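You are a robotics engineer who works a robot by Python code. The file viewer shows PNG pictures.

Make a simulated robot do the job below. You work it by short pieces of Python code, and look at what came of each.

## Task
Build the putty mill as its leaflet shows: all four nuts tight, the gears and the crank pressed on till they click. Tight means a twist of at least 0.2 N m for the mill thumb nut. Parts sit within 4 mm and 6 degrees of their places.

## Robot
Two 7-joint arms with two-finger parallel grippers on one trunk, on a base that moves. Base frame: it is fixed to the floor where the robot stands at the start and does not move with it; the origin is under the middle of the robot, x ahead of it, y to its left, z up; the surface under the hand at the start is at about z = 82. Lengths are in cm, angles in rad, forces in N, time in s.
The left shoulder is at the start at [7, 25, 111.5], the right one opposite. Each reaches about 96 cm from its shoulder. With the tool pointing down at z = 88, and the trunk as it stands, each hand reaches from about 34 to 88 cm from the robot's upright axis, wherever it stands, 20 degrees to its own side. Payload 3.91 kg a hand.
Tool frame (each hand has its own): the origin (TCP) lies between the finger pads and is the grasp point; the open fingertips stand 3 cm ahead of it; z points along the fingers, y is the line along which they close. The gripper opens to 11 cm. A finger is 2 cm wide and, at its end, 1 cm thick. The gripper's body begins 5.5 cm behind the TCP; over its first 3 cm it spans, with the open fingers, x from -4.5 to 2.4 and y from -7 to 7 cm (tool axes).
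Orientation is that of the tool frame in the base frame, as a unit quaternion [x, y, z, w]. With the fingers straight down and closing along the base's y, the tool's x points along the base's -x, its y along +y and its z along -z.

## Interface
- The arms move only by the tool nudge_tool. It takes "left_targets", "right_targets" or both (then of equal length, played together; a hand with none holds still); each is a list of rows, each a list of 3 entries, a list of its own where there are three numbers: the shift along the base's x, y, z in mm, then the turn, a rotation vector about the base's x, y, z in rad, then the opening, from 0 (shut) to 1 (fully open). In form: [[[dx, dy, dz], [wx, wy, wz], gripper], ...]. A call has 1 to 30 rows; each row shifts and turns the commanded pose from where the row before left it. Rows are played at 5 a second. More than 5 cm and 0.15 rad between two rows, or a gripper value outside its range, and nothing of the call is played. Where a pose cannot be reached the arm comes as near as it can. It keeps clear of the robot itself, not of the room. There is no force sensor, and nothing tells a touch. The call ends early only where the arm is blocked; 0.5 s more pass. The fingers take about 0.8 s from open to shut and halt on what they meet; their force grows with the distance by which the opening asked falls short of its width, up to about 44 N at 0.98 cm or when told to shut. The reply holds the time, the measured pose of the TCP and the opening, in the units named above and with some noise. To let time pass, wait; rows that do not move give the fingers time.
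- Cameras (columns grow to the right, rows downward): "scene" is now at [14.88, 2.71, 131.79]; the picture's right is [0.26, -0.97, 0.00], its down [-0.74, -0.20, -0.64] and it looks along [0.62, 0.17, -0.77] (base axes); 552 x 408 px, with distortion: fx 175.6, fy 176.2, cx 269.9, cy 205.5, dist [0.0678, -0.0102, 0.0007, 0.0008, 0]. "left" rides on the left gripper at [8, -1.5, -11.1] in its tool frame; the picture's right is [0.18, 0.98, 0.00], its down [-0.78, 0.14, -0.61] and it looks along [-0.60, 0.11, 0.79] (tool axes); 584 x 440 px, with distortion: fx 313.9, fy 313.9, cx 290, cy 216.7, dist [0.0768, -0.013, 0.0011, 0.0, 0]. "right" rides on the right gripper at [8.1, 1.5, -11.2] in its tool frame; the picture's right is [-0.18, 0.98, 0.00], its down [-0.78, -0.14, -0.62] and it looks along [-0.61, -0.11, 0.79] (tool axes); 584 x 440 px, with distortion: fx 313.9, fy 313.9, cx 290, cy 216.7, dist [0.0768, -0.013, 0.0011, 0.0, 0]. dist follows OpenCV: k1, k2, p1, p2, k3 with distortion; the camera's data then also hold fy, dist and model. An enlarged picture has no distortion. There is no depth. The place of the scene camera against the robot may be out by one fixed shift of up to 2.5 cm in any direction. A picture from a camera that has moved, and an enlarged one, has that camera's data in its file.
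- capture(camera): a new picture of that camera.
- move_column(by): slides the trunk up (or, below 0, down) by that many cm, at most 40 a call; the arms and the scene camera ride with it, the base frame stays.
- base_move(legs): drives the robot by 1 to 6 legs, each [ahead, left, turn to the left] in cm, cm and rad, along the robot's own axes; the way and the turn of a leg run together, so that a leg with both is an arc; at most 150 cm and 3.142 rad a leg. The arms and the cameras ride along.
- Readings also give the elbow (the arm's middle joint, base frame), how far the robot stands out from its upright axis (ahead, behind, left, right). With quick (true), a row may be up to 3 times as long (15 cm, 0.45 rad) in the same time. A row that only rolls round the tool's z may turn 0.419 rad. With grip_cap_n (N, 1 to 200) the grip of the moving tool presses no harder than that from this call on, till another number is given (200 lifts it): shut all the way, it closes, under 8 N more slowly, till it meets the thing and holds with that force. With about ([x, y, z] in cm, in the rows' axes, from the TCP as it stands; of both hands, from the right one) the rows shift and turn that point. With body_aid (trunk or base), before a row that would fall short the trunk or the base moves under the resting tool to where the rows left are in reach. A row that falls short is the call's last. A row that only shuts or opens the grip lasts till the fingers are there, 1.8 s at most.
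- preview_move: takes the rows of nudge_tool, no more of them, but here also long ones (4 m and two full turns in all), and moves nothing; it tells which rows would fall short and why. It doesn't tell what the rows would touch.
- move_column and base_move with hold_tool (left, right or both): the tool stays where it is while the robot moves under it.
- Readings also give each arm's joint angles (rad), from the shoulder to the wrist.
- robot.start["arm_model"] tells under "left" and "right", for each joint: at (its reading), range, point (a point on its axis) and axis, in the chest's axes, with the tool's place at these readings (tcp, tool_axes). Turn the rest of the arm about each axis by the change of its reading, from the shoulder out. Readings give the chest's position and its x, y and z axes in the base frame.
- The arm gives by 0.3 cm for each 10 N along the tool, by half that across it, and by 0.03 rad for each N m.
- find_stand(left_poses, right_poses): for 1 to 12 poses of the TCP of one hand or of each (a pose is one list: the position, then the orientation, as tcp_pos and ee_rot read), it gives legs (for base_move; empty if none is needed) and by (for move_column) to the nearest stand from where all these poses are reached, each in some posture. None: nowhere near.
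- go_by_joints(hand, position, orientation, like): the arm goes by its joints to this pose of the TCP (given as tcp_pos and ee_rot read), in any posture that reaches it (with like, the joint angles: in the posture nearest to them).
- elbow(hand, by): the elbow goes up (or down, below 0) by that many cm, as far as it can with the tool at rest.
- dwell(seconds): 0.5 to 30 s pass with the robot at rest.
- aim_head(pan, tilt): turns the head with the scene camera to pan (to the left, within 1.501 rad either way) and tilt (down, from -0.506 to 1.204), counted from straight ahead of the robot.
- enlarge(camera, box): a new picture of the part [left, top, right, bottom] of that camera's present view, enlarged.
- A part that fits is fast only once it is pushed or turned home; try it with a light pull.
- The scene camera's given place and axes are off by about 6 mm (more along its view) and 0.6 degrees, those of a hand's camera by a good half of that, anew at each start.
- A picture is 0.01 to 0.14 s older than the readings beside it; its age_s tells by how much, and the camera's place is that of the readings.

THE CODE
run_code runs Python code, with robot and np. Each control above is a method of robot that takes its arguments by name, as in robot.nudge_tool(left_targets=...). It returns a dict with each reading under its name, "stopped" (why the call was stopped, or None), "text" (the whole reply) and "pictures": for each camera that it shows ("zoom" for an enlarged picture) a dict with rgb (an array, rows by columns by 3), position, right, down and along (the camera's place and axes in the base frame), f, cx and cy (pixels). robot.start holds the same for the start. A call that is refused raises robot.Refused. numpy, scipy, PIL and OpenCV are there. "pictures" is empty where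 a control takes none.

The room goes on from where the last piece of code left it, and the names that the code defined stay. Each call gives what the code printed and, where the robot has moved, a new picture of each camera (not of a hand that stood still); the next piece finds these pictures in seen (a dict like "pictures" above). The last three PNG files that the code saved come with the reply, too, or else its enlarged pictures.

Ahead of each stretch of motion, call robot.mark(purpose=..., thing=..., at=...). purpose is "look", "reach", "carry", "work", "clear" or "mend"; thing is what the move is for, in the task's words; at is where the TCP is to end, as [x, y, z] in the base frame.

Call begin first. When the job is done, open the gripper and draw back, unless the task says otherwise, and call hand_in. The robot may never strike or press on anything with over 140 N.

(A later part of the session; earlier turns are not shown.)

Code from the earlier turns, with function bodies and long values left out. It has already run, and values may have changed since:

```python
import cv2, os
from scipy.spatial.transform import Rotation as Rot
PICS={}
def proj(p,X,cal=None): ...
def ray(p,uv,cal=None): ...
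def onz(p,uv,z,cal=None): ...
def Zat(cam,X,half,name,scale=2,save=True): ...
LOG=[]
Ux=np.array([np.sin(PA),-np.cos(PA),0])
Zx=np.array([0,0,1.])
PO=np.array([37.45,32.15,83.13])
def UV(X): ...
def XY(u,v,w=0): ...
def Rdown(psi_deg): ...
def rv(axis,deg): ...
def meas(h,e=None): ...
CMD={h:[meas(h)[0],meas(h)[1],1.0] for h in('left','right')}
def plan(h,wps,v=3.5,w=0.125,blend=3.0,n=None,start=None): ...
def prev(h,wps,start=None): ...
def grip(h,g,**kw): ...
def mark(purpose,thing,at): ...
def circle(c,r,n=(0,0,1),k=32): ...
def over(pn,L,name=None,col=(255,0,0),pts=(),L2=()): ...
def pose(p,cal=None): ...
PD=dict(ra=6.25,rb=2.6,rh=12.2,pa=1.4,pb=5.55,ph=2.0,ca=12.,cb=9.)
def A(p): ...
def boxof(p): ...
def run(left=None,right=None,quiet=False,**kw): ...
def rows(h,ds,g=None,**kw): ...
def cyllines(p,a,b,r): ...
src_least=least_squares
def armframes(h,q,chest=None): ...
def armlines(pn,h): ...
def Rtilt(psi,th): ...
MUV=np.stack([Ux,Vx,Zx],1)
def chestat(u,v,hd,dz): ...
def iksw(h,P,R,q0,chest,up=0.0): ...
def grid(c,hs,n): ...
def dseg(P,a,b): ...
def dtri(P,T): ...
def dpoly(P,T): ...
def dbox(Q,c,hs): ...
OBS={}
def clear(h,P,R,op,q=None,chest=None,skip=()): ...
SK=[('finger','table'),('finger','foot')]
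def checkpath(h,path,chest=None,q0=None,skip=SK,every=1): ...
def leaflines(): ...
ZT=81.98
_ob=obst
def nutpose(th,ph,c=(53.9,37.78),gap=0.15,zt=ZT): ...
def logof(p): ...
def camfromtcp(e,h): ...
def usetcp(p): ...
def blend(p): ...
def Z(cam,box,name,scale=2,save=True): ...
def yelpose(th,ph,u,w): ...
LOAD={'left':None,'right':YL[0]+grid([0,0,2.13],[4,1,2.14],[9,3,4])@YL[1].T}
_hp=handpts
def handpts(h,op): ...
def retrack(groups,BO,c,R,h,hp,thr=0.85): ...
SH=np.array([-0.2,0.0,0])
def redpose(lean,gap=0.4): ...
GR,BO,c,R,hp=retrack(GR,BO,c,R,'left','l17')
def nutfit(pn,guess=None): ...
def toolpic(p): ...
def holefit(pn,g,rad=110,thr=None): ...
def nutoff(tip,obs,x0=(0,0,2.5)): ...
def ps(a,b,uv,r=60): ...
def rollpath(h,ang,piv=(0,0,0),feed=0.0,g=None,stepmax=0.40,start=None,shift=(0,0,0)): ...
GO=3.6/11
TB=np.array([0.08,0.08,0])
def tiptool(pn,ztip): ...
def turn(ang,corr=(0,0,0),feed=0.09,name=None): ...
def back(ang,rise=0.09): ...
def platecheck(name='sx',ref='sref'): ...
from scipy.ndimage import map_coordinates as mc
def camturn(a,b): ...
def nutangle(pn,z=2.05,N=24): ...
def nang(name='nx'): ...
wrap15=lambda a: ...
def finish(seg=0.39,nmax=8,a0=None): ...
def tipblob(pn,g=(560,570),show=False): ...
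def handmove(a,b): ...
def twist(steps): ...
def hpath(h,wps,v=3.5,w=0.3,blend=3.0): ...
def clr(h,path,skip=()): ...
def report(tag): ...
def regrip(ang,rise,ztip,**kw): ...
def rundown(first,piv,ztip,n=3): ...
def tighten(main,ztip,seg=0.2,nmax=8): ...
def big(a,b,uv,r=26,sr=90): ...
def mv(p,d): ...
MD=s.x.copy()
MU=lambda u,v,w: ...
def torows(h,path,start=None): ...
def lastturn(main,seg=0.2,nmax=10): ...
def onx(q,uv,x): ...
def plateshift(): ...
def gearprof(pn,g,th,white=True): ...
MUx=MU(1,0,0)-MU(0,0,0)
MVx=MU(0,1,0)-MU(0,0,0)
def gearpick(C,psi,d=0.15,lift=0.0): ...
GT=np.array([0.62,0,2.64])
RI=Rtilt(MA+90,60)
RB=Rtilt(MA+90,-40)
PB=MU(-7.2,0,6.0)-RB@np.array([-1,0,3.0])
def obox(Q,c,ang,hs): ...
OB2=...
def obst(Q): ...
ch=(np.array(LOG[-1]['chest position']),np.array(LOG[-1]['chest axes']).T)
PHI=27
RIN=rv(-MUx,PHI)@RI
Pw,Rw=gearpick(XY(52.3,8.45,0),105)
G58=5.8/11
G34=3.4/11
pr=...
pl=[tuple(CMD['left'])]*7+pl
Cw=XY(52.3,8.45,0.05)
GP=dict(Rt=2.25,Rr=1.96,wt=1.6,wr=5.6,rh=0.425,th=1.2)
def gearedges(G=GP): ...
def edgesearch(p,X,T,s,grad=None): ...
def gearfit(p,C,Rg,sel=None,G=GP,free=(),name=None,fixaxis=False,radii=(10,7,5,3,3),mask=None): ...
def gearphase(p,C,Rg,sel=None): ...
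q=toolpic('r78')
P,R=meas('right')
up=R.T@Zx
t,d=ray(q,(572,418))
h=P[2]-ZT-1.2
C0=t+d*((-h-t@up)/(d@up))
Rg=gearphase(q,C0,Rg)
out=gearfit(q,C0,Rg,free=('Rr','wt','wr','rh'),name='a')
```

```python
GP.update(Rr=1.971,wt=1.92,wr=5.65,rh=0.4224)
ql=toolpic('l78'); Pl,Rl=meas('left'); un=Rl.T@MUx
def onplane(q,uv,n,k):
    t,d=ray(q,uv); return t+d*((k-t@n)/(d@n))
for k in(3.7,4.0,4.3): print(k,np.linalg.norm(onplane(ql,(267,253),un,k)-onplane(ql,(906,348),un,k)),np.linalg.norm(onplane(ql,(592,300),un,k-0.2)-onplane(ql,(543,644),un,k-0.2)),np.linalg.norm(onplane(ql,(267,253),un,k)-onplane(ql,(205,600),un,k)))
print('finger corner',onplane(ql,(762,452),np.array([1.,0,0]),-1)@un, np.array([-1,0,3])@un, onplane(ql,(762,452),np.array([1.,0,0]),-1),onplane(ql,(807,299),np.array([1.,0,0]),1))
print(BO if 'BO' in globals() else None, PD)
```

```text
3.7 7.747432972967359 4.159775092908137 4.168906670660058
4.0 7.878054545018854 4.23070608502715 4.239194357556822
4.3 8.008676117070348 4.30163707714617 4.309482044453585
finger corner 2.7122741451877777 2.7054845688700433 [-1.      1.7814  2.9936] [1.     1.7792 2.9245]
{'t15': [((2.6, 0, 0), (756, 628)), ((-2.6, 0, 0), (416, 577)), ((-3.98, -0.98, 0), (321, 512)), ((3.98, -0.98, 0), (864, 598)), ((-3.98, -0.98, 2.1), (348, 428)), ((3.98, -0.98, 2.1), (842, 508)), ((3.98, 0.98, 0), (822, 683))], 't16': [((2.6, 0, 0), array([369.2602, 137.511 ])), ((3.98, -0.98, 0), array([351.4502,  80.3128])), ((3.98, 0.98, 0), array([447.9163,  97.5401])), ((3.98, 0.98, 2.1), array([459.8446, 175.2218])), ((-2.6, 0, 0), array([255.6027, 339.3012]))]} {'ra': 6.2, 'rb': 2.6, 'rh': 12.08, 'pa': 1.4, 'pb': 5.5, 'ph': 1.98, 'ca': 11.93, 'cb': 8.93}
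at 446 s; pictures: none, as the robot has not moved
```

```python
P,R,g=CMD['right']; d=R@np.array([0.746,0.01,1.236]); d[2]=-1.52; print(UV(P+d)-UV(P))
mark('reach','white gear',P+d)
run(right=plan('right',[(P+d,None,None)],v=0.6,n=4),left=plan('left',[(CMD['left'][0]+1.45*MUx-0.12*Zx,None,None)],v=0.6,n=4))
grip('right',0.0,grip_cap_n=18)
BOXG=[205,100,375,228]
Z('right',BOXG,'r79',save=False); q=toolpic('r79'); C1=np.array([0.40,0.09,2.05]); selg=lambda X:np.abs(X[:,1]-0.08)<1.9
G0=gearfit(q,C1,gearphase(q,C1,out[1],selg),sel=selg,name='a'); print(G0[0],G0[1][:,2],G0[3:])
Zat('left',MU(-7.2,0,6),7,'l79')
```

```text
[-0.03  0.01 -1.52]
left t 447.5 P [33.35 42.55 90.72] UV [-11.18   0.02   7.59] head 111.8 err [0.18 0.16 0.05] [-0.007 -0.    -0.006] w 3.44 q [1.389, 1.422, -1.56, 2.194, 2.032, -0.997, -1.002] elb [-6.02, 66.26, 110.01]
right t 447.5 P [ 64.3  -12.69  85.1 ] UV [51.58  8.46  1.97] head 104.7 err [-0.06 -0.11  0.14] [ 0.     0.002 -0.007] w 5.79 q [1.806, 0.862, -2.145, 1.97, -1.766, 1.637, -0.346] elb [55.51, -36.93, 117.01]
right t 448.9 P [ 64.27 -12.66  85.1 ] UV [51.54  8.44  1.97] head 104.4 err [-0.09 -0.08  0.14] [-0.001 -0.003 -0.008] w 4.08 q [1.806, 0.86, -2.145, 1.972, -1.772, 1.639, -0.34] elb [55.51, -36.93, 117.01]
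[0.4325 0.0787 2.0869] [-0.4989  0.0057 -0.8667] (np.float64(0.02), np.int64(142))
at 449 s; pictures: scene, right, left, a.png, l79.png
```

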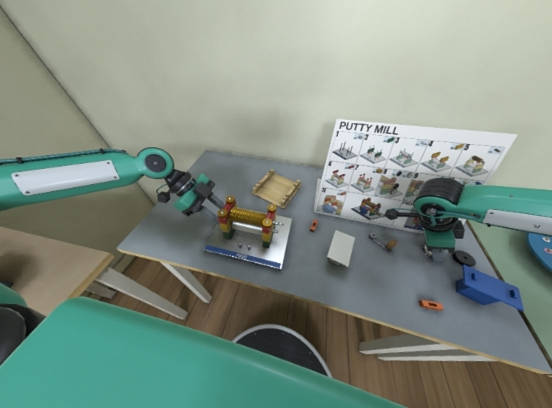

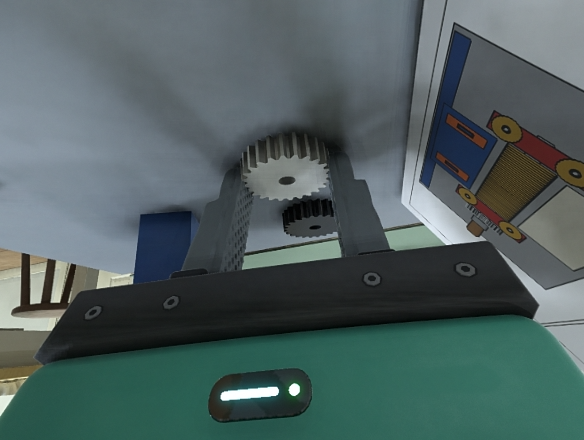

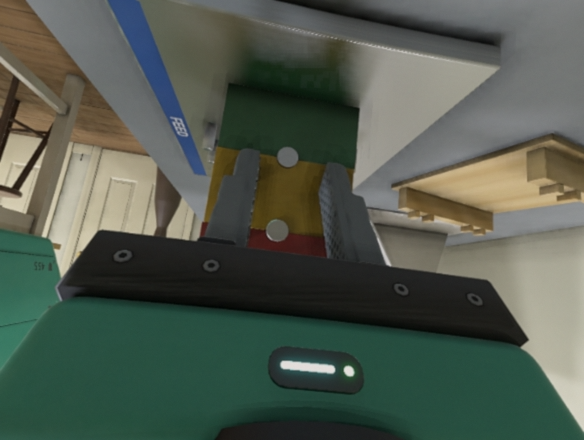

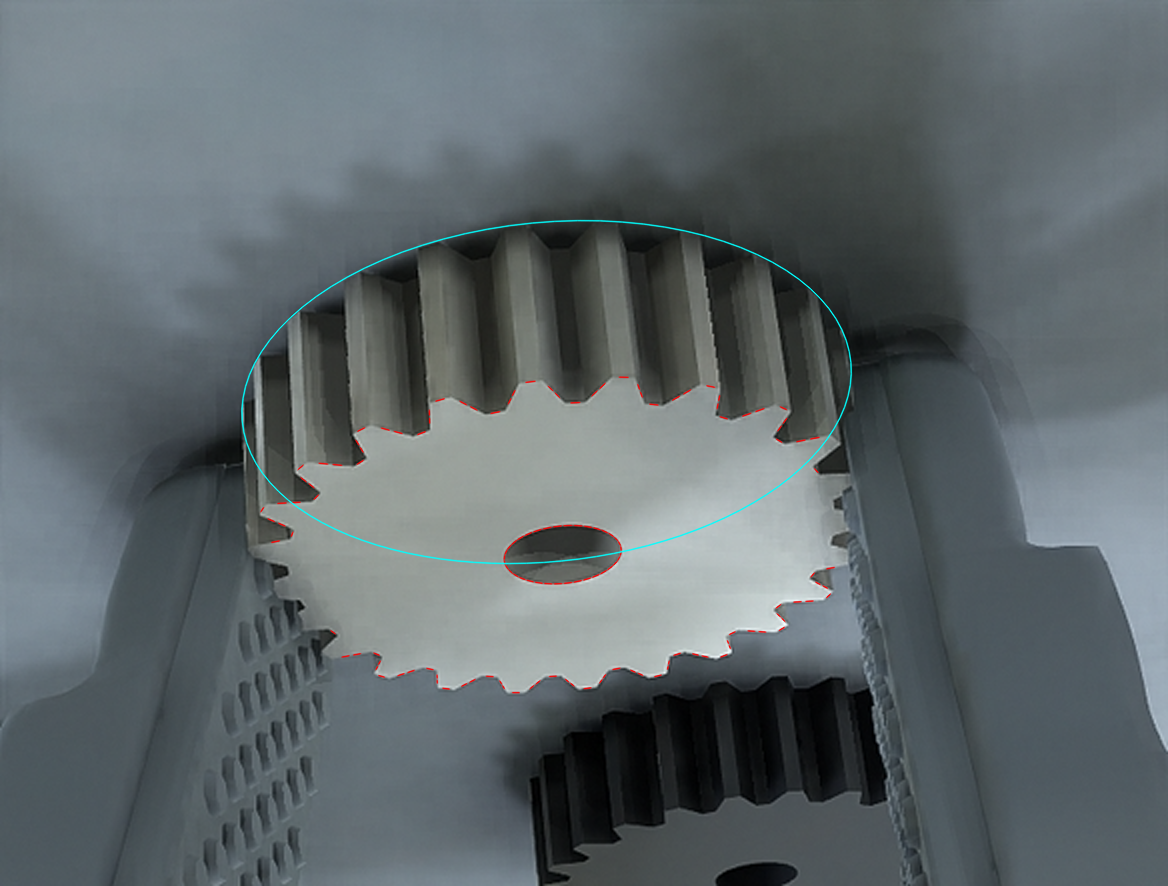

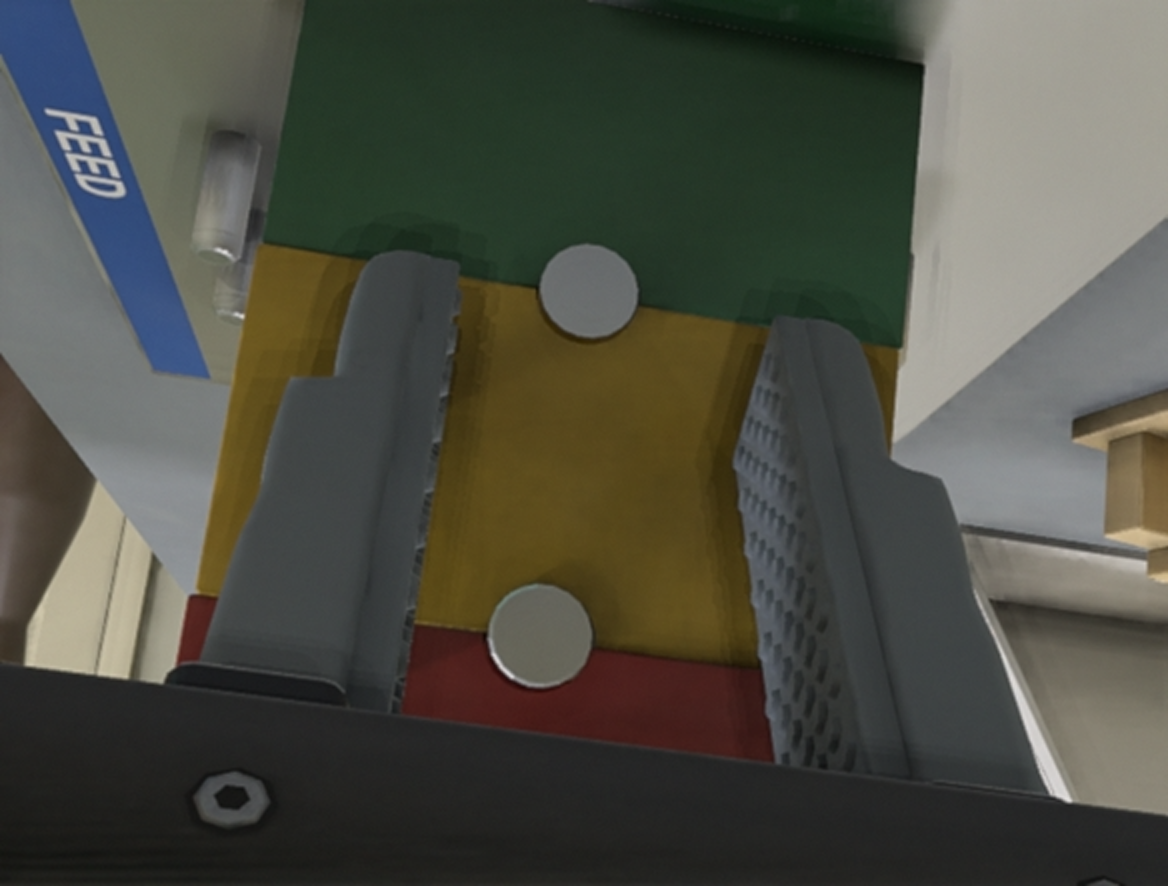

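```python
GP['th']=1.18
def inhand(name,G0,save=None):
    Z('right',BOXG,name,save=False); q=toolpic(name); G1=gearfit(q,G0[0],G0[1],sel=selg,name=save)
    print('in hand',G1[0],G1[1][:,2],'turned',np.degrees(Rot.from_matrix(G0[1].T@G1[1]).as_rotvec()).round(1),G1[3:],'w',LOG[-1]['right_gripper_width']); return G1
mark('carry','white gear',MU(7.9,0.05,4.0)-RIN@GT)
rows('right',[0.3*Zx,0.6*Zx,0.7*Zx])
G1=inhand('r80',G0,'a')
```

```text
right t 450.0 P [ 64.32 -12.56  86.48] UV [51.46  8.52  3.35] head 104.4 err [-0.04  0.02 -0.08] [-0.002 -0.002 -0.01 ] w 4.08 q [1.829, 0.871, -2.135, 1.984, -1.752, 1.663, -0.351] elb [55.34, -37.12, 117.62]
in hand [0.4341 0.079  2.0837] [-0.4988  0.0056 -0.8667] turned [ 0. -0. -0.] (np.float64(0.01), np.int64(142)) w 4.08
at 450 s; pictures: scene, right, a.png
```

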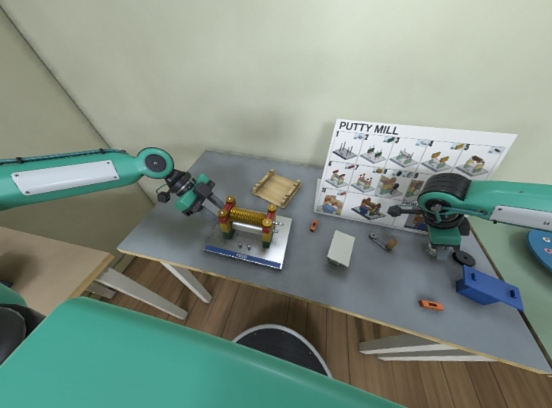

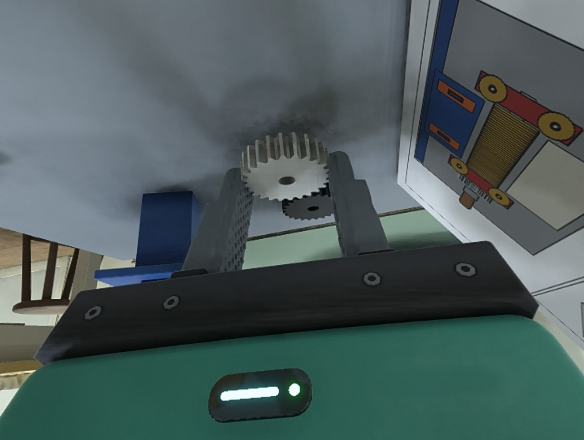

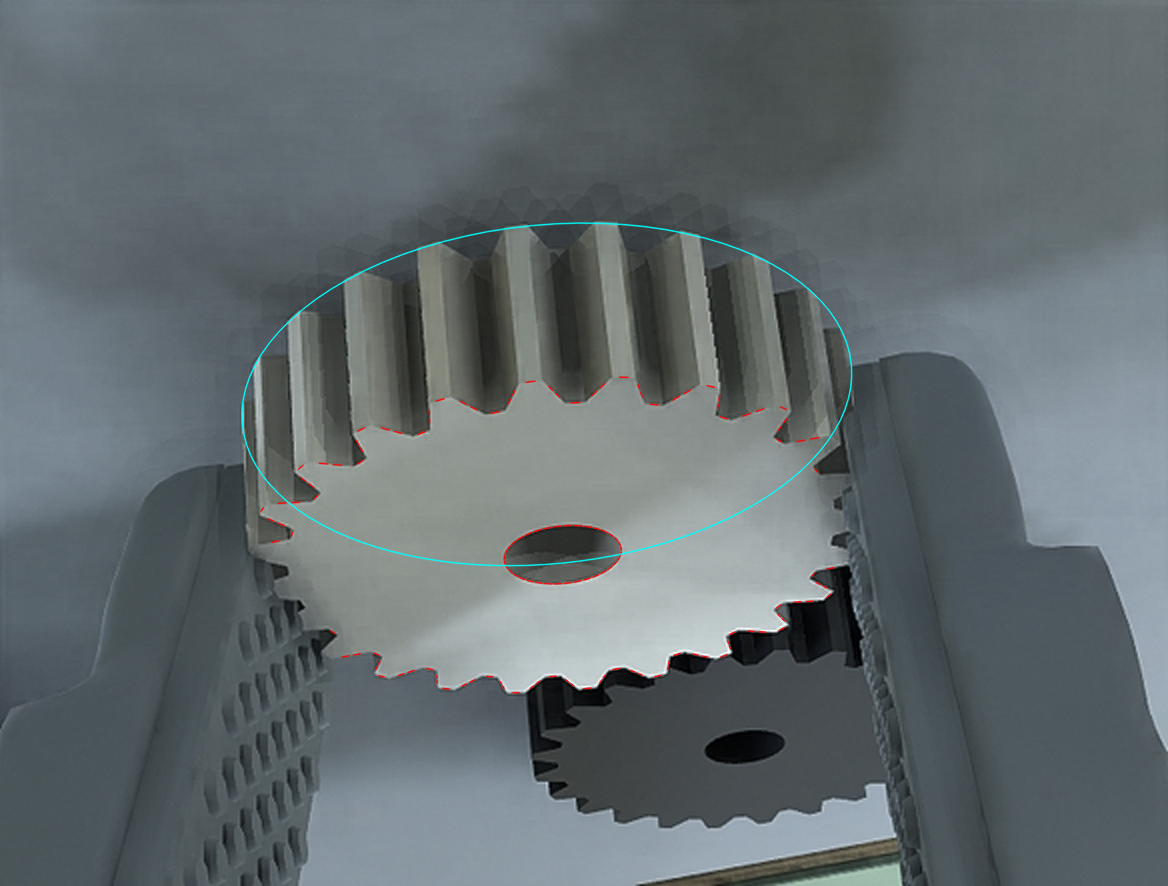

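```python
def gearload(G):
    C=G[0]-TB; n=G[1][:,2]; return np.concatenate([circle(C,2.25,n,16),circle(C-1.18*n,2.25,n,16)])
def inner(G): return G[0]-TB-1.18*G[1][:,2]
def alignR(R,n_tool,target):
    a=R@n_tool; ax=np.cross(a,target); return Rot.from_rotvec(ax/np.linalg.norm(ax)*np.arcsin(np.linalg.norm(ax))).as_matrix()@R
LOAD['right']=gearload(G1); GI=inner(G1); RW=alignR(RIN,G1[1][:,2],MUx)
hv=MU(10.3,0.05,4.05)-RW@GI
P,R,g=CMD['right']
wps=[(P+5*Zx-1*Ux,Rtilt(106,-22),0),(XY(34,5,14),rv(-MUx,8)@Rtilt(110,22),0),(hv+3.0*MUx+6*Zx,RW,0),(hv+1.8*MUx+0.8*Zx,None,0),(hv,None,0)]
path=plan('right',wps,v=2.8,w=0.11,blend=1.8)
print(len(path),UV(hv),clr('right',path[1:],skip=[('finger','gears'),('load','gears')])); checkpath('right',path[3:])
print(prev('right',wps))
```

```text
21 [12.01  0.33  4.71] [(0.32, 'body', 'white'), (1.74, 'load', 'plate'), (2.77, 'body', 'or1'), (2.89, 'load', 'table'), (2.98, 'load', 'mill')]
worst [((0.32, 'body', 'white'), 17, np.float64(0.0), [1.35, 0.64, -1.74, 2.0, -0.94, 0.48, -0.53]), ((0.37, 'body', 'white'), 16, np.float64(0.0), [1.35, 0.67, -1.73, 2.01, -0.93, 0.5, -0.54]), ((1.09, 'body', 'white'), 15, np.float64(0.0), [1.37, 0.7, -1.71, 2.04, -0.92, 0.53, -0.52])] max ik err 0.0 end q [1.35, 0.64, -1.74, 2.0, -0.94, 0.48, -0.53]
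every row is in reach
at 450 s; pictures: scene
```

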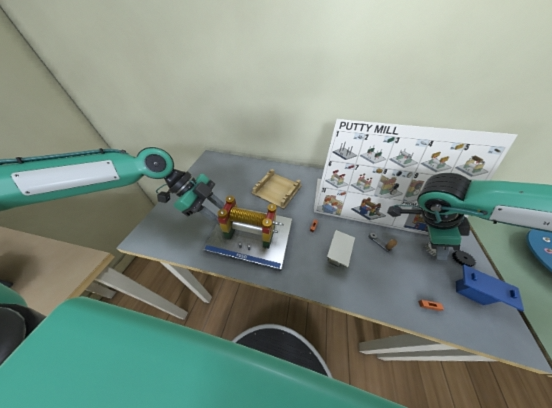

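```python
def nearest(P,R,op,ob):
    best=(9,)
    for k,(p,r) in handpts('right',op).items():
        d=obst((P+p@R.T-PO)@MUV)[ob]-r; i=np.argmin(d)
        if d[i]<best[0]: best=(round(d[i],2),k,p[i].round(1),UV(P+R@p[i]))
    return best
for phi in(0,15,20,27):
    R_=rv(-MUx,phi)@RI
    for u in(9.5,10.3,11): print(phi,u,nearest(MU(u,0.05,4.05)-R_@GI,R_,4.1,'white'))
p=A(Zat('scene',XY(25,0,3),10,'s80',save=False)); a=np.radians(-12.6); M=np.array([[np.cos(a),-np.sin(a)],[np.sin(a),np.cos(a)]])
over('s80',[np.array([XY(*(np.array([25.4,-0.55])+M@np.array(k)),4.7) for k in[(-2.7,-4.7),(2.7,-4.7),(2.7,4.7),(-2.7,4.7),(-2.7,-4.7)]])])
Zat('scene',meas('left')[0]+np.array([0,5,7]),14,'s80b')
```

```text
0 9.5 (np.float64(1.15), 'body', array([-4.5, -2.5, -9. ]), array([21.27, -2.42,  5.39]))
0 10.3 (np.float64(0.7), 'body', array([-4.5, -2.5, -9. ]), array([22.07, -2.42,  5.39]))
0 11 (np.float64(0.69), 'body', array([-4.5, -2.5, -9. ]), array([22.77, -2.41,  5.39]))
15 9.5 (np.float64(1.07), 'body', array([ -4.5,   2.5, -11. ]), array([22.96,  3.11,  5.66]))
15 10.3 (np.float64(0.96), 'body', array([ -4.5,   2.5, -11. ]), array([23.76,  3.12,  5.66]))
15 11 (np.float64(0.51), 'body', array([-4.5,  0.8, -9. ]), array([22.74,  1.24,  5.13]))
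20 9.5 (np.float64(0.86), 'body', array([ -4.5,   2.5, -11. ]), array([22.96,  3.24,  5.39]))
20 10.3 (np.float64(0.69), 'body', array([ -4.5,   2.5, -11. ]), array([23.76,  3.25,  5.39]))
20 11 (np.float64(0.44), 'body', array([-4.5,  0.8, -9. ]), array([22.74,  1.33,  5.02]))
27 9.5 (np.float64(0.61), 'body', array([ -4.5,   2.5, -11. ]), array([22.96,  3.38,  5.  ]))
27 10.3 (np.float64(0.3), 'body', array([ -4.5,   2.5, -11. ]), array([23.76,  3.39,  5.  ]))
27 11 (np.float64(0.3), 'body', array([ -4.5,   2.5, -11. ]), array([24.46,  3.39,  5.  ]))
at 450 s; pictures: s80.png, s80b.png
```

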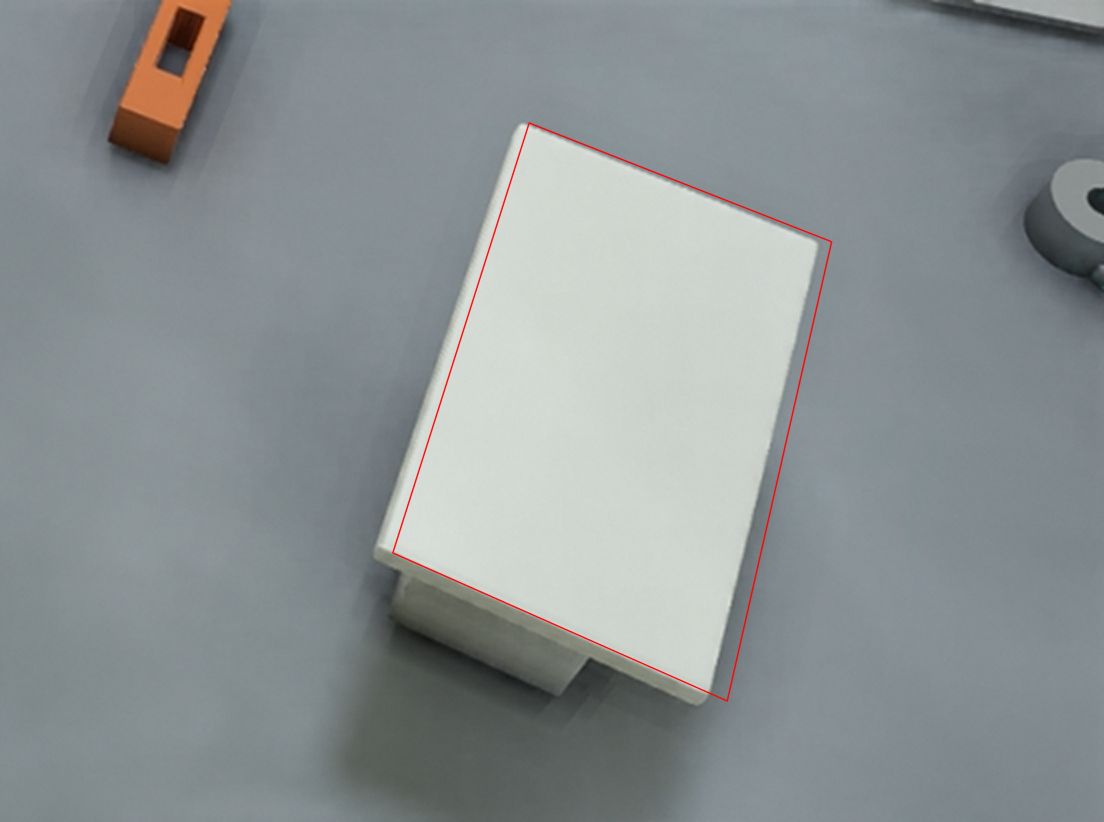

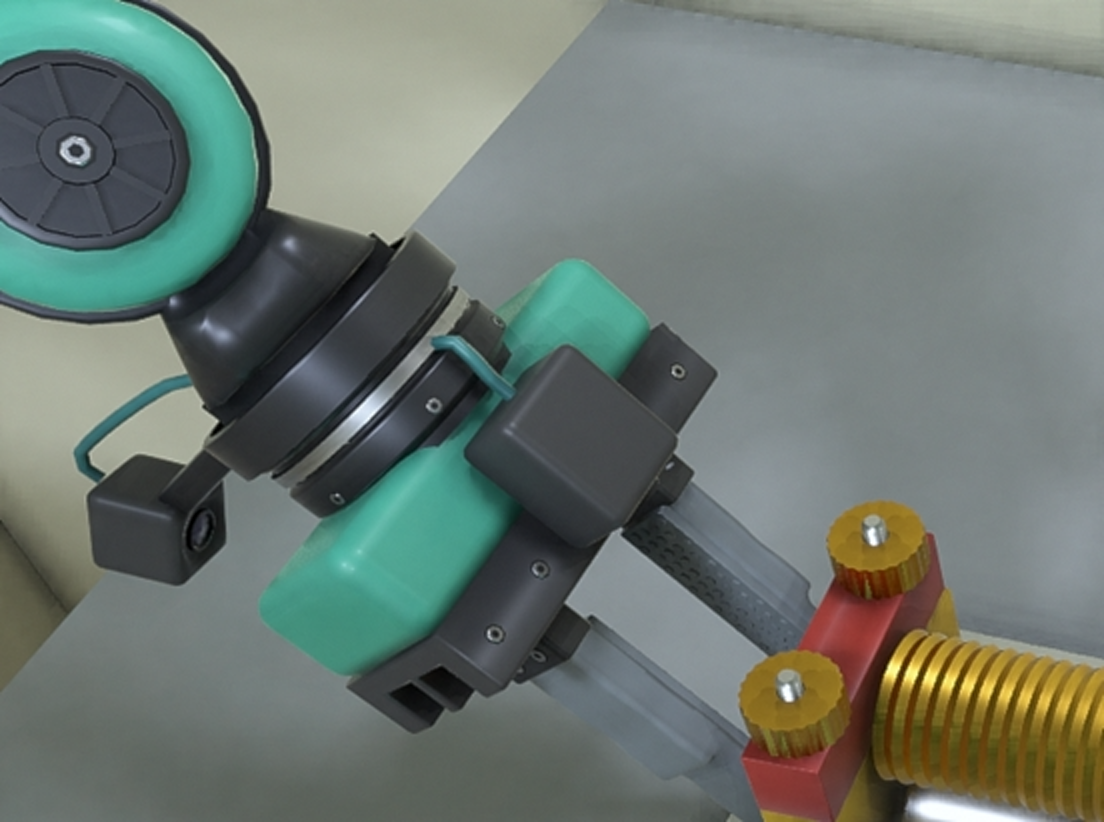

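```python
p=A(PICS['s80b']); Pl,Rl=meas('left')
def intool(p,uv,P,R,k,axis=0):
    t,d=ray(p,uv); t=R.T@(t-P); d=R.T@d; return t+d*((k-t[axis])/d[axis])
for uv in[(568,347),(676,437),(590,545),(468,457)]: print(intool(p,uv,Pl,Rl,-4.5))
for uv,k in[((717,372),-2.4),((497,693),-2.4),((445,640),-2.4),((670,325),-2.4),((575,262),-2.4),((345,572),-2.4)]: print(intool(p,uv,Pl,Rl,k))
```

```text
[-4.5     1.1411 -9.3379]
[-4.5     1.2038 -6.1226]
[-4.5    -2.683  -6.3559]
[-4.5    -2.8862 -9.6014]
[-2.4     5.2234 -5.6423]
[-2.4    -5.9059 -5.6642]
[-2.4    -5.6201 -7.2625]
[-2.4     5.3487 -7.3022]
[ -2.4      4.8282 -10.0526]
[-2.4    -5.7405 -9.7927]
at 450 s; pictures: none, as the robot has not moved
```

```python
_hp0=_hp
def _hp(h,op):
    S=_hp0(h,op); S['body']=(np.vstack([grid([0,0,-8],[2.4,5.6,2.5],[5,11,5]),grid([-3.7,0,-7.9],[1.3,2.4,1.8],[3,5,4])]),0); return S
OB2['white']=([25.15,-0.55,1.75],-12.6,[2.7,4.7,2.95])
_obst1=obst
def obst(Q):
    D=_obst1(Q); M0=np.array([MD[0],MD[1],0])
    for nm,w,u in(('ushaft',8.35,10.2),('lshaft',4.0,8.65)): D[nm]=np.hypot(np.maximum(0,np.hypot(Q[:,1]-M0[1]-0.1,Q[:,2]-w)-0.4),np.maximum(0,Q[:,0]-M0[0]-u))
    return D
def gearload(G):
    C=G[0]-TB; n=G[1][:,2]; return np.concatenate([circle(C-k*n,r,n,24) for k in(0,1.18) for r in(2.25,1.5,0.8)])
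LOAD['right']=gearload(G1)
RW=alignR(rv(-MUx,22)@RI,G1[1][:,2],MUx); at=lambda u,v,w:MU(u,v,w)-RW@GI
hv=at(9.8,0.05,4.05); P,R,g=CMD['right']
wps=[(P+5*Zx-1*Ux,Rtilt(106,-22),0),(XY(34,7,14),rv(-MUx,8)@Rtilt(110,22),0),(at(12.5,3.6,10.5),RW,0),(at(10.2,3.3,6.6),None,0),(at(9.9,1.6,4.7),None,0),(hv,None,0)]
path=plan('right',wps,v=2.6,w=0.11,blend=1.2)
cl=clr('right',path[1:],skip=[('finger','gears'),('load','gears')]); print(len(path),cl)
if cl[0][0]>0.6:
    mark('carry','white gear',at(7.35,0.05,4.05)); run(right=path)
    c=MU(8.8,0,4); G2=inhand('r81g',G1)
    Zat('right',c,5,'r81'); Zat('scene',c,6,'s81')
```

```text
23 [(0.45, 'body', 'white'), (0.97, 'load', 'ushaft'), (1.2, 'load', 'lshaft'), (1.7, 'load', 'plate'), (2.48, 'load', 'mill')]
at 450 s; pictures: none, as the robot has not moved
```

```python
for p_,r_,g_ in path[-8:]: print(UV(p_+r_@GI),nearest(p_,r_,4.1,'white'))
for phi in(10,15,22,30):
    R_=alignR(rv(-MUx,phi)@RI,G1[1][:,2],MUx)
    print(phi,[nearest(MU(u,0.05,4.05)-R_@GI,R_,4.1,'white')[0] for u in(9.2,9.5,9.8)])
```

```text
[17.5   4.48 10.74] (np.float64(5.88), 'load', array([-1.6,  0.3,  3.2]), array([19.13,  4.16,  8.81]))
[15.01  4.12 10.64] (np.float64(6.48), 'body', array([-5. ,  2.4, -6.1]), array([25.97,  6.5 , 10.73]))
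[12.53  3.76 10.55] (np.float64(5.19), 'body', array([-5. ,  2.4, -6.1]), array([23.5 ,  5.94,  9.72]))
[10.55  3.49  9.66] (np.float64(4.21), 'body', array([-5. ,  2.4, -6.1]), array([21.5 ,  5.53,  8.27]))
[9.3  3.31 7.58] (np.float64(3.1), 'body', array([-5. ,  2.4, -8.5]), array([22.32,  5.8 ,  7.3 ]))
[8.58 2.36 5.63] (np.float64(1.58), 'body', array([-5. ,  2.4, -9.7]), array([22.63,  5.09,  5.9 ]))
[8.4  0.87 4.44] (np.float64(0.75), 'body', array([-5. ,  1.2, -9.7]), array([22.46,  2.48,  5.16]))
[ 8.35 -0.02  4.05] (np.float64(0.45), 'body', array([-5. ,  1.2, -9.7]), array([22.4 ,  1.59,  4.77]))
10 [np.float64(0.92), np.float64(0.73), np.float64(0.55)]
15 [np.float64(0.94), np.float64(0.73), np.float64(0.49)]
22 [np.float64(0.94), np.float64(0.72), np.float64(0.45)]
30 [np.float64(0.94), np.float64(0.7), np.float64(0.46)]
at 450 s; pictures: none, as the robot has not moved
```

```python
hv=at(9.5,0.05,4.05); P,R,g=CMD['right']
wps=[(P+5*Zx-1*Ux,Rtilt(106,-22),0),(XY(34,7,14),rv(-MUx,8)@Rtilt(110,22),0),(at(12.5,3.6,10.5),RW,0),(at(10.0,3.3,6.6),None,0),(at(9.6,1.6,4.7),None,0),(hv,None,0)]
path=plan('right',wps,v=2.6,w=0.11,blend=1.2)
cl=clr('right',path[1:],skip=[('finger','gears'),('load','gears')]); print(len(path),cl)
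if cl[0][0]>0.6:
    mark('carry','white gear',at(7.35,0.05,4.05)); run(right=path)
    c=MU(8.8,0,4); G2=inhand('r81g',G1)
    Zat('right',c,5,'r81'); Zat('scene',c,6,'s81')
```

```text
23 [(0.72, 'body', 'white'), (0.89, 'load', 'ushaft'), (0.91, 'load', 'lshaft'), (1.7, 'load', 'plate'), (2.18, 'load', 'mill')]
right t 454.8 P [41.89 21.72 87.9 ] UV [11.33  0.29  4.77] head 78.7 err [ 0.07 -0.11  0.04] [-0.003  0.001  0.001] w 4.05 q [1.377, 0.632, -1.759, 2.039, -1.075, 0.426, -0.456] elb [58.52, -27.98, 104.79]
in hand [0.4936 0.0715 2.0046] [-0.4919  0.0059 -0.8706] turned [-0.2 -0.4  1.2] (np.float64(1.26), np.int64(97)) w 4.05
at 455 s; pictures: scene, right, r81.png, s81.png
```

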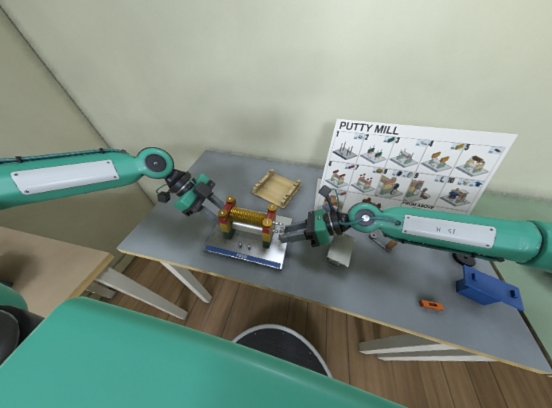

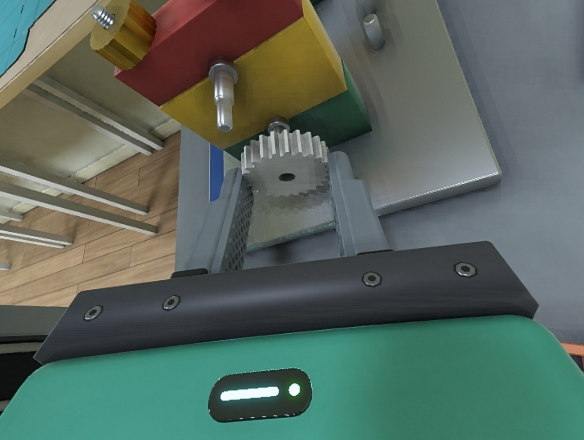

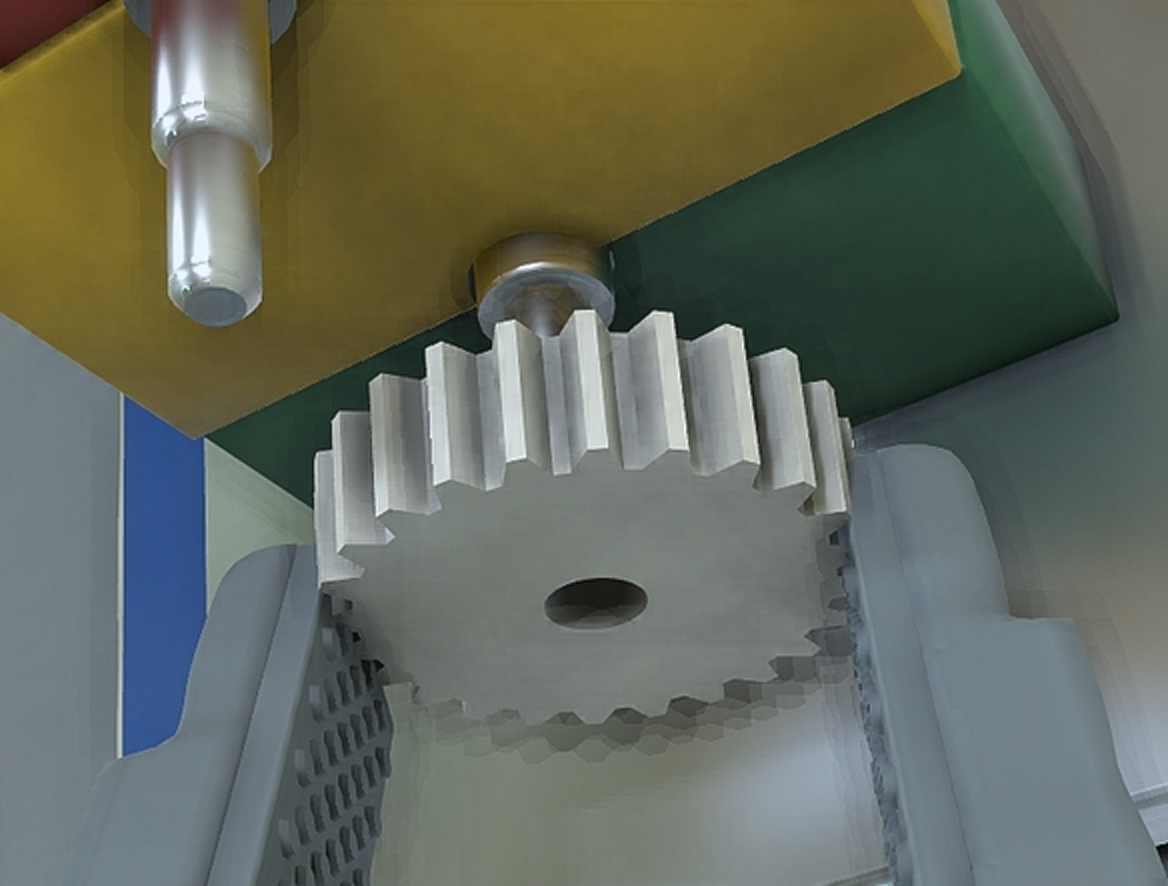

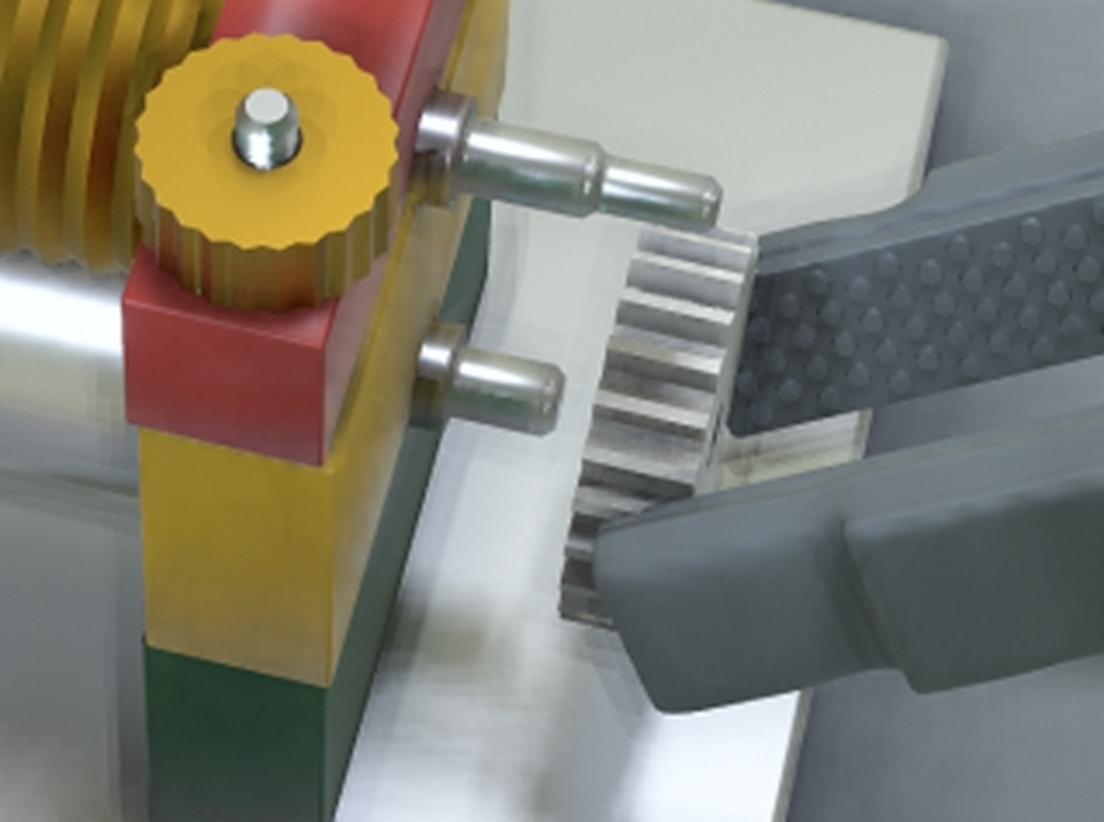

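```python
def inhand(name,G0,save=None):
    Z('right',BOXG,name,save=False); q=toolpic(name); G1=gearfit(q,G0[0],gearphase(q,G0[0],G0[1],selg),sel=selg,name=save,radii=(6,5,4,3,3))
    print('in hand',G1[0],G1[1][:,2],'turned',np.degrees(Rot.from_matrix(G0[1].T@G1[1]).as_rotvec()).round(1),G1[3:],'w',LOG[-1]['right_gripper_width']); return G1
G2=inhand('r81g',G1,'a')
def gradimg(p,s=1.2):
    im=cv2.GaussianBlur(p['rgb'].astype(np.float32),(0,0),s); gx=cv2.Sobel(im,cv2.CV_32F,1,0,ksize=3)/8; gy=cv2.Sobel(im,cv2.CV_32F,0,1,ksize=3)/8; return gx,gy
def linescore(p,GI_,segs,dirv,rng,stepv=0.004):
    """slide the 3D segments along dirv; edge strength across them"""
    gx,gy=GI_; out=[]; ss=np.arange(-rng,rng,stepv); A_=np.array([s[0] for s in segs]); B_=np.array([s[1] for s in segs]); fs=np.linspace(0,1,7)
    for s in ss:
        a,b=proj(p,A_+s*dirv),proj(p,B_+s*dirv); t=(b-a)/np.linalg.norm(b-a,axis=1)[:,None]; X=a[:,None]+fs[None,:,None]*(b-a)[:,None]
        g=np.stack([mc(gx[...,k],[X[...,1],X[...,0]],order=1)*(-t[:,1:2])+mc(gy[...,k],[X[...,1],X[...,0]],order=1)*t[:,0:1] for k in range(3)],-1)
        out.append(np.sqrt(np.linalg.norm(g.mean(1),axis=-1)).mean())
    out=np.array(out); return ss[np.argmax(out)],out.max()/np.median(out)
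def latdir(p,X,n):
    v=X-pose(p)[1]; l=np.cross(n,v); return l/np.linalg.norm(l)
def cylsegs(p,a,b,r): return [(l[0],l[1]) for l in cyllines(p,a,b,r)[2:]]
def toothsegs(p,C,Rg,f0=0.1,f1=0.9,lim=(-80,80),sel=None):
    t=pose(p)[1]; n=Rg[:,2]; v=t-C; v-=n*(v@n); v/=np.linalg.norm(v); l=latdir(p,C,n); segs=[]
    for k in range(24):
        for o in(-GP['wt'],GP['wt']):
            a=np.radians(15*k+o); e=Rg[:,0]*np.cos(a)+Rg[:,1]*np.sin(a); ang=np.degrees(np.arctan2(e@l,e@v))
            if lim[0]<ang<lim[1]: segs.append((C+2.25*e-1.18*f0*n,C+2.25*e-1.18*f1*n))
    return segs
p=PICS['s81']; A(p); P,R=meas('right'); Cg=P+R@(G2[0]-TB); Rgw=R@G2[1]
print('gear axis in mill frame',Rgw[:,2]@MUx,Rgw[:,2]@MVx,Rgw[2,2],'inner',UV(Cg-1.18*Rgw[:,2]),'lat',UV(PO+latdir(p,Cg,MUx)))
over('s81',cyllines(p,MU(7.5,0.05,3.85),MU(8.65,0.05,3.85),0.4)+cyllines(p,MU(7.2,0.05,3.85),MU(7.5,0.05,3.85),0.6)+cyllines(p,MU(7.5,0.05,8.15),MU(9.1,0.05,8.15),0.4)+cyllines(p,MU(9.1,0.05,8.15),MU(10.2,0.05,8.15),0.3),'b',L2=[np.array(s) for s in toothsegs(p,Cg,Rgw,0,1,(-95,95))],pts=[MU(6.2,-2.6,12.08),MU(7.18,-3.98,3.85)])
```

```text
in hand [0.4775 0.0682 2.0259] [-0.4921  0.0032 -0.8705] turned [-0.1 -0.5  1.2] (np.float64(1.34), np.int64(95)) w 4.05
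gear axis in mill frame 0.9999406744666155 0.001629309446041326 0.010769999906680153 inner [8.2  0.01 4.14] lat [-0.01  0.85  0.53]
at 455 s; pictures: a.png, b.png
```

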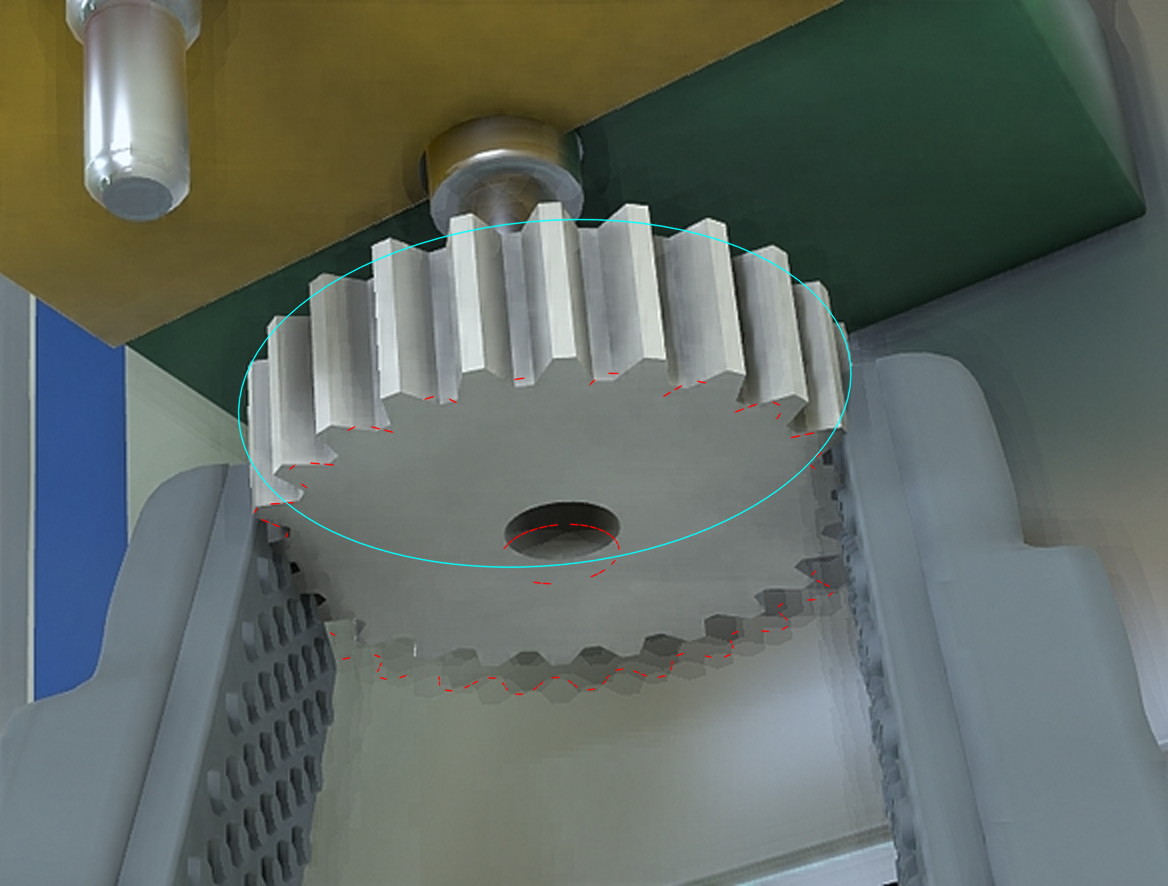

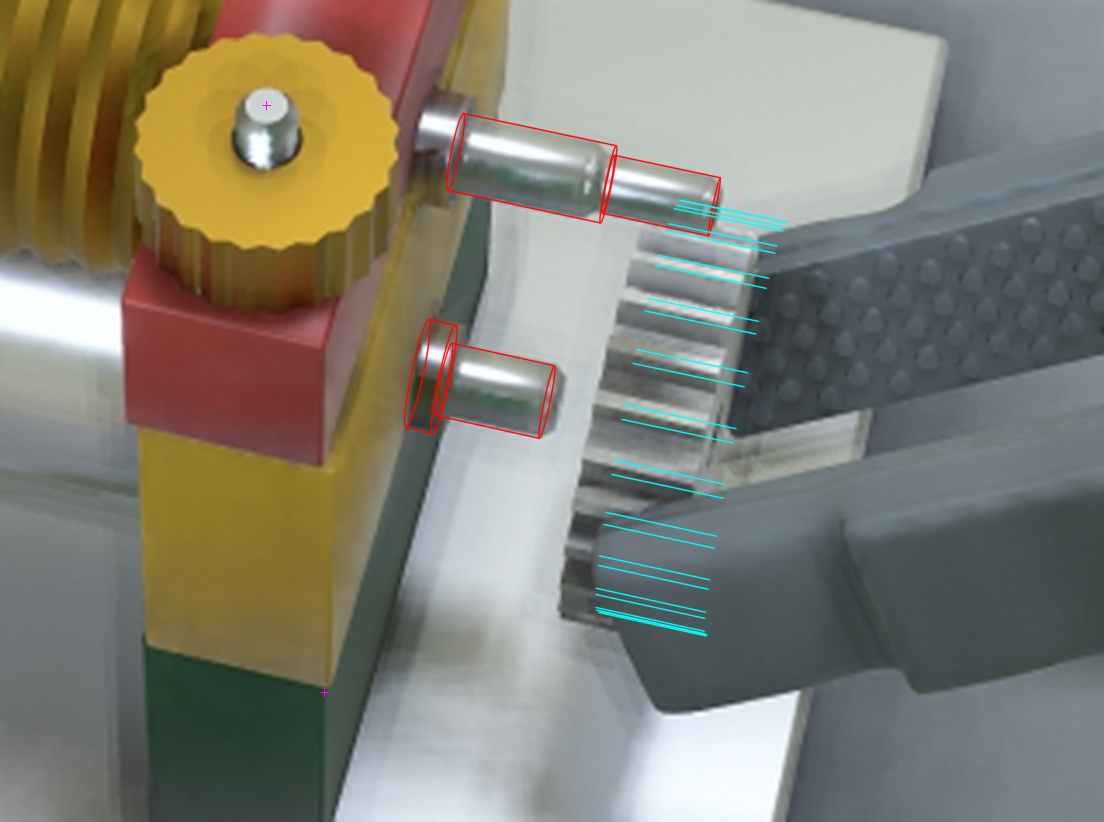

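```python
def gearfrom(pn,uv,G0,save=None):
    q=toolpic(pn); res=[]
    for k in(0,-0.15,0.15):
        n=G0[1][:,2]; C=onplane(q,uv,n,G0[0]@n+k)
        res.append(gearfit(q,C,gearphase(q,C,G0[1],selg),sel=selg,radii=(7,5,4,3,3)))
    G1=min(res,key=lambda r:r[3]); G1=gearfit(q,G1[0],G1[1],sel=selg,radii=(3,2),name=save)
    print('in hand',G1[0],G1[1][:,2],'turned',np.degrees(Rot.from_matrix(G0[1].T@G1[1]).as_rotvec()).round(1),G1[3:]); return G1
G2=gearfrom('r81g',(562,530),G1,'a')
```

```text
in hand [0.4577 0.0769 2.3812] [-0.5091  0.0001 -0.8607] turned [0.6 0.4 9.5] (np.float64(0.04), np.int64(141))
at 455 s; pictures: a.png
```

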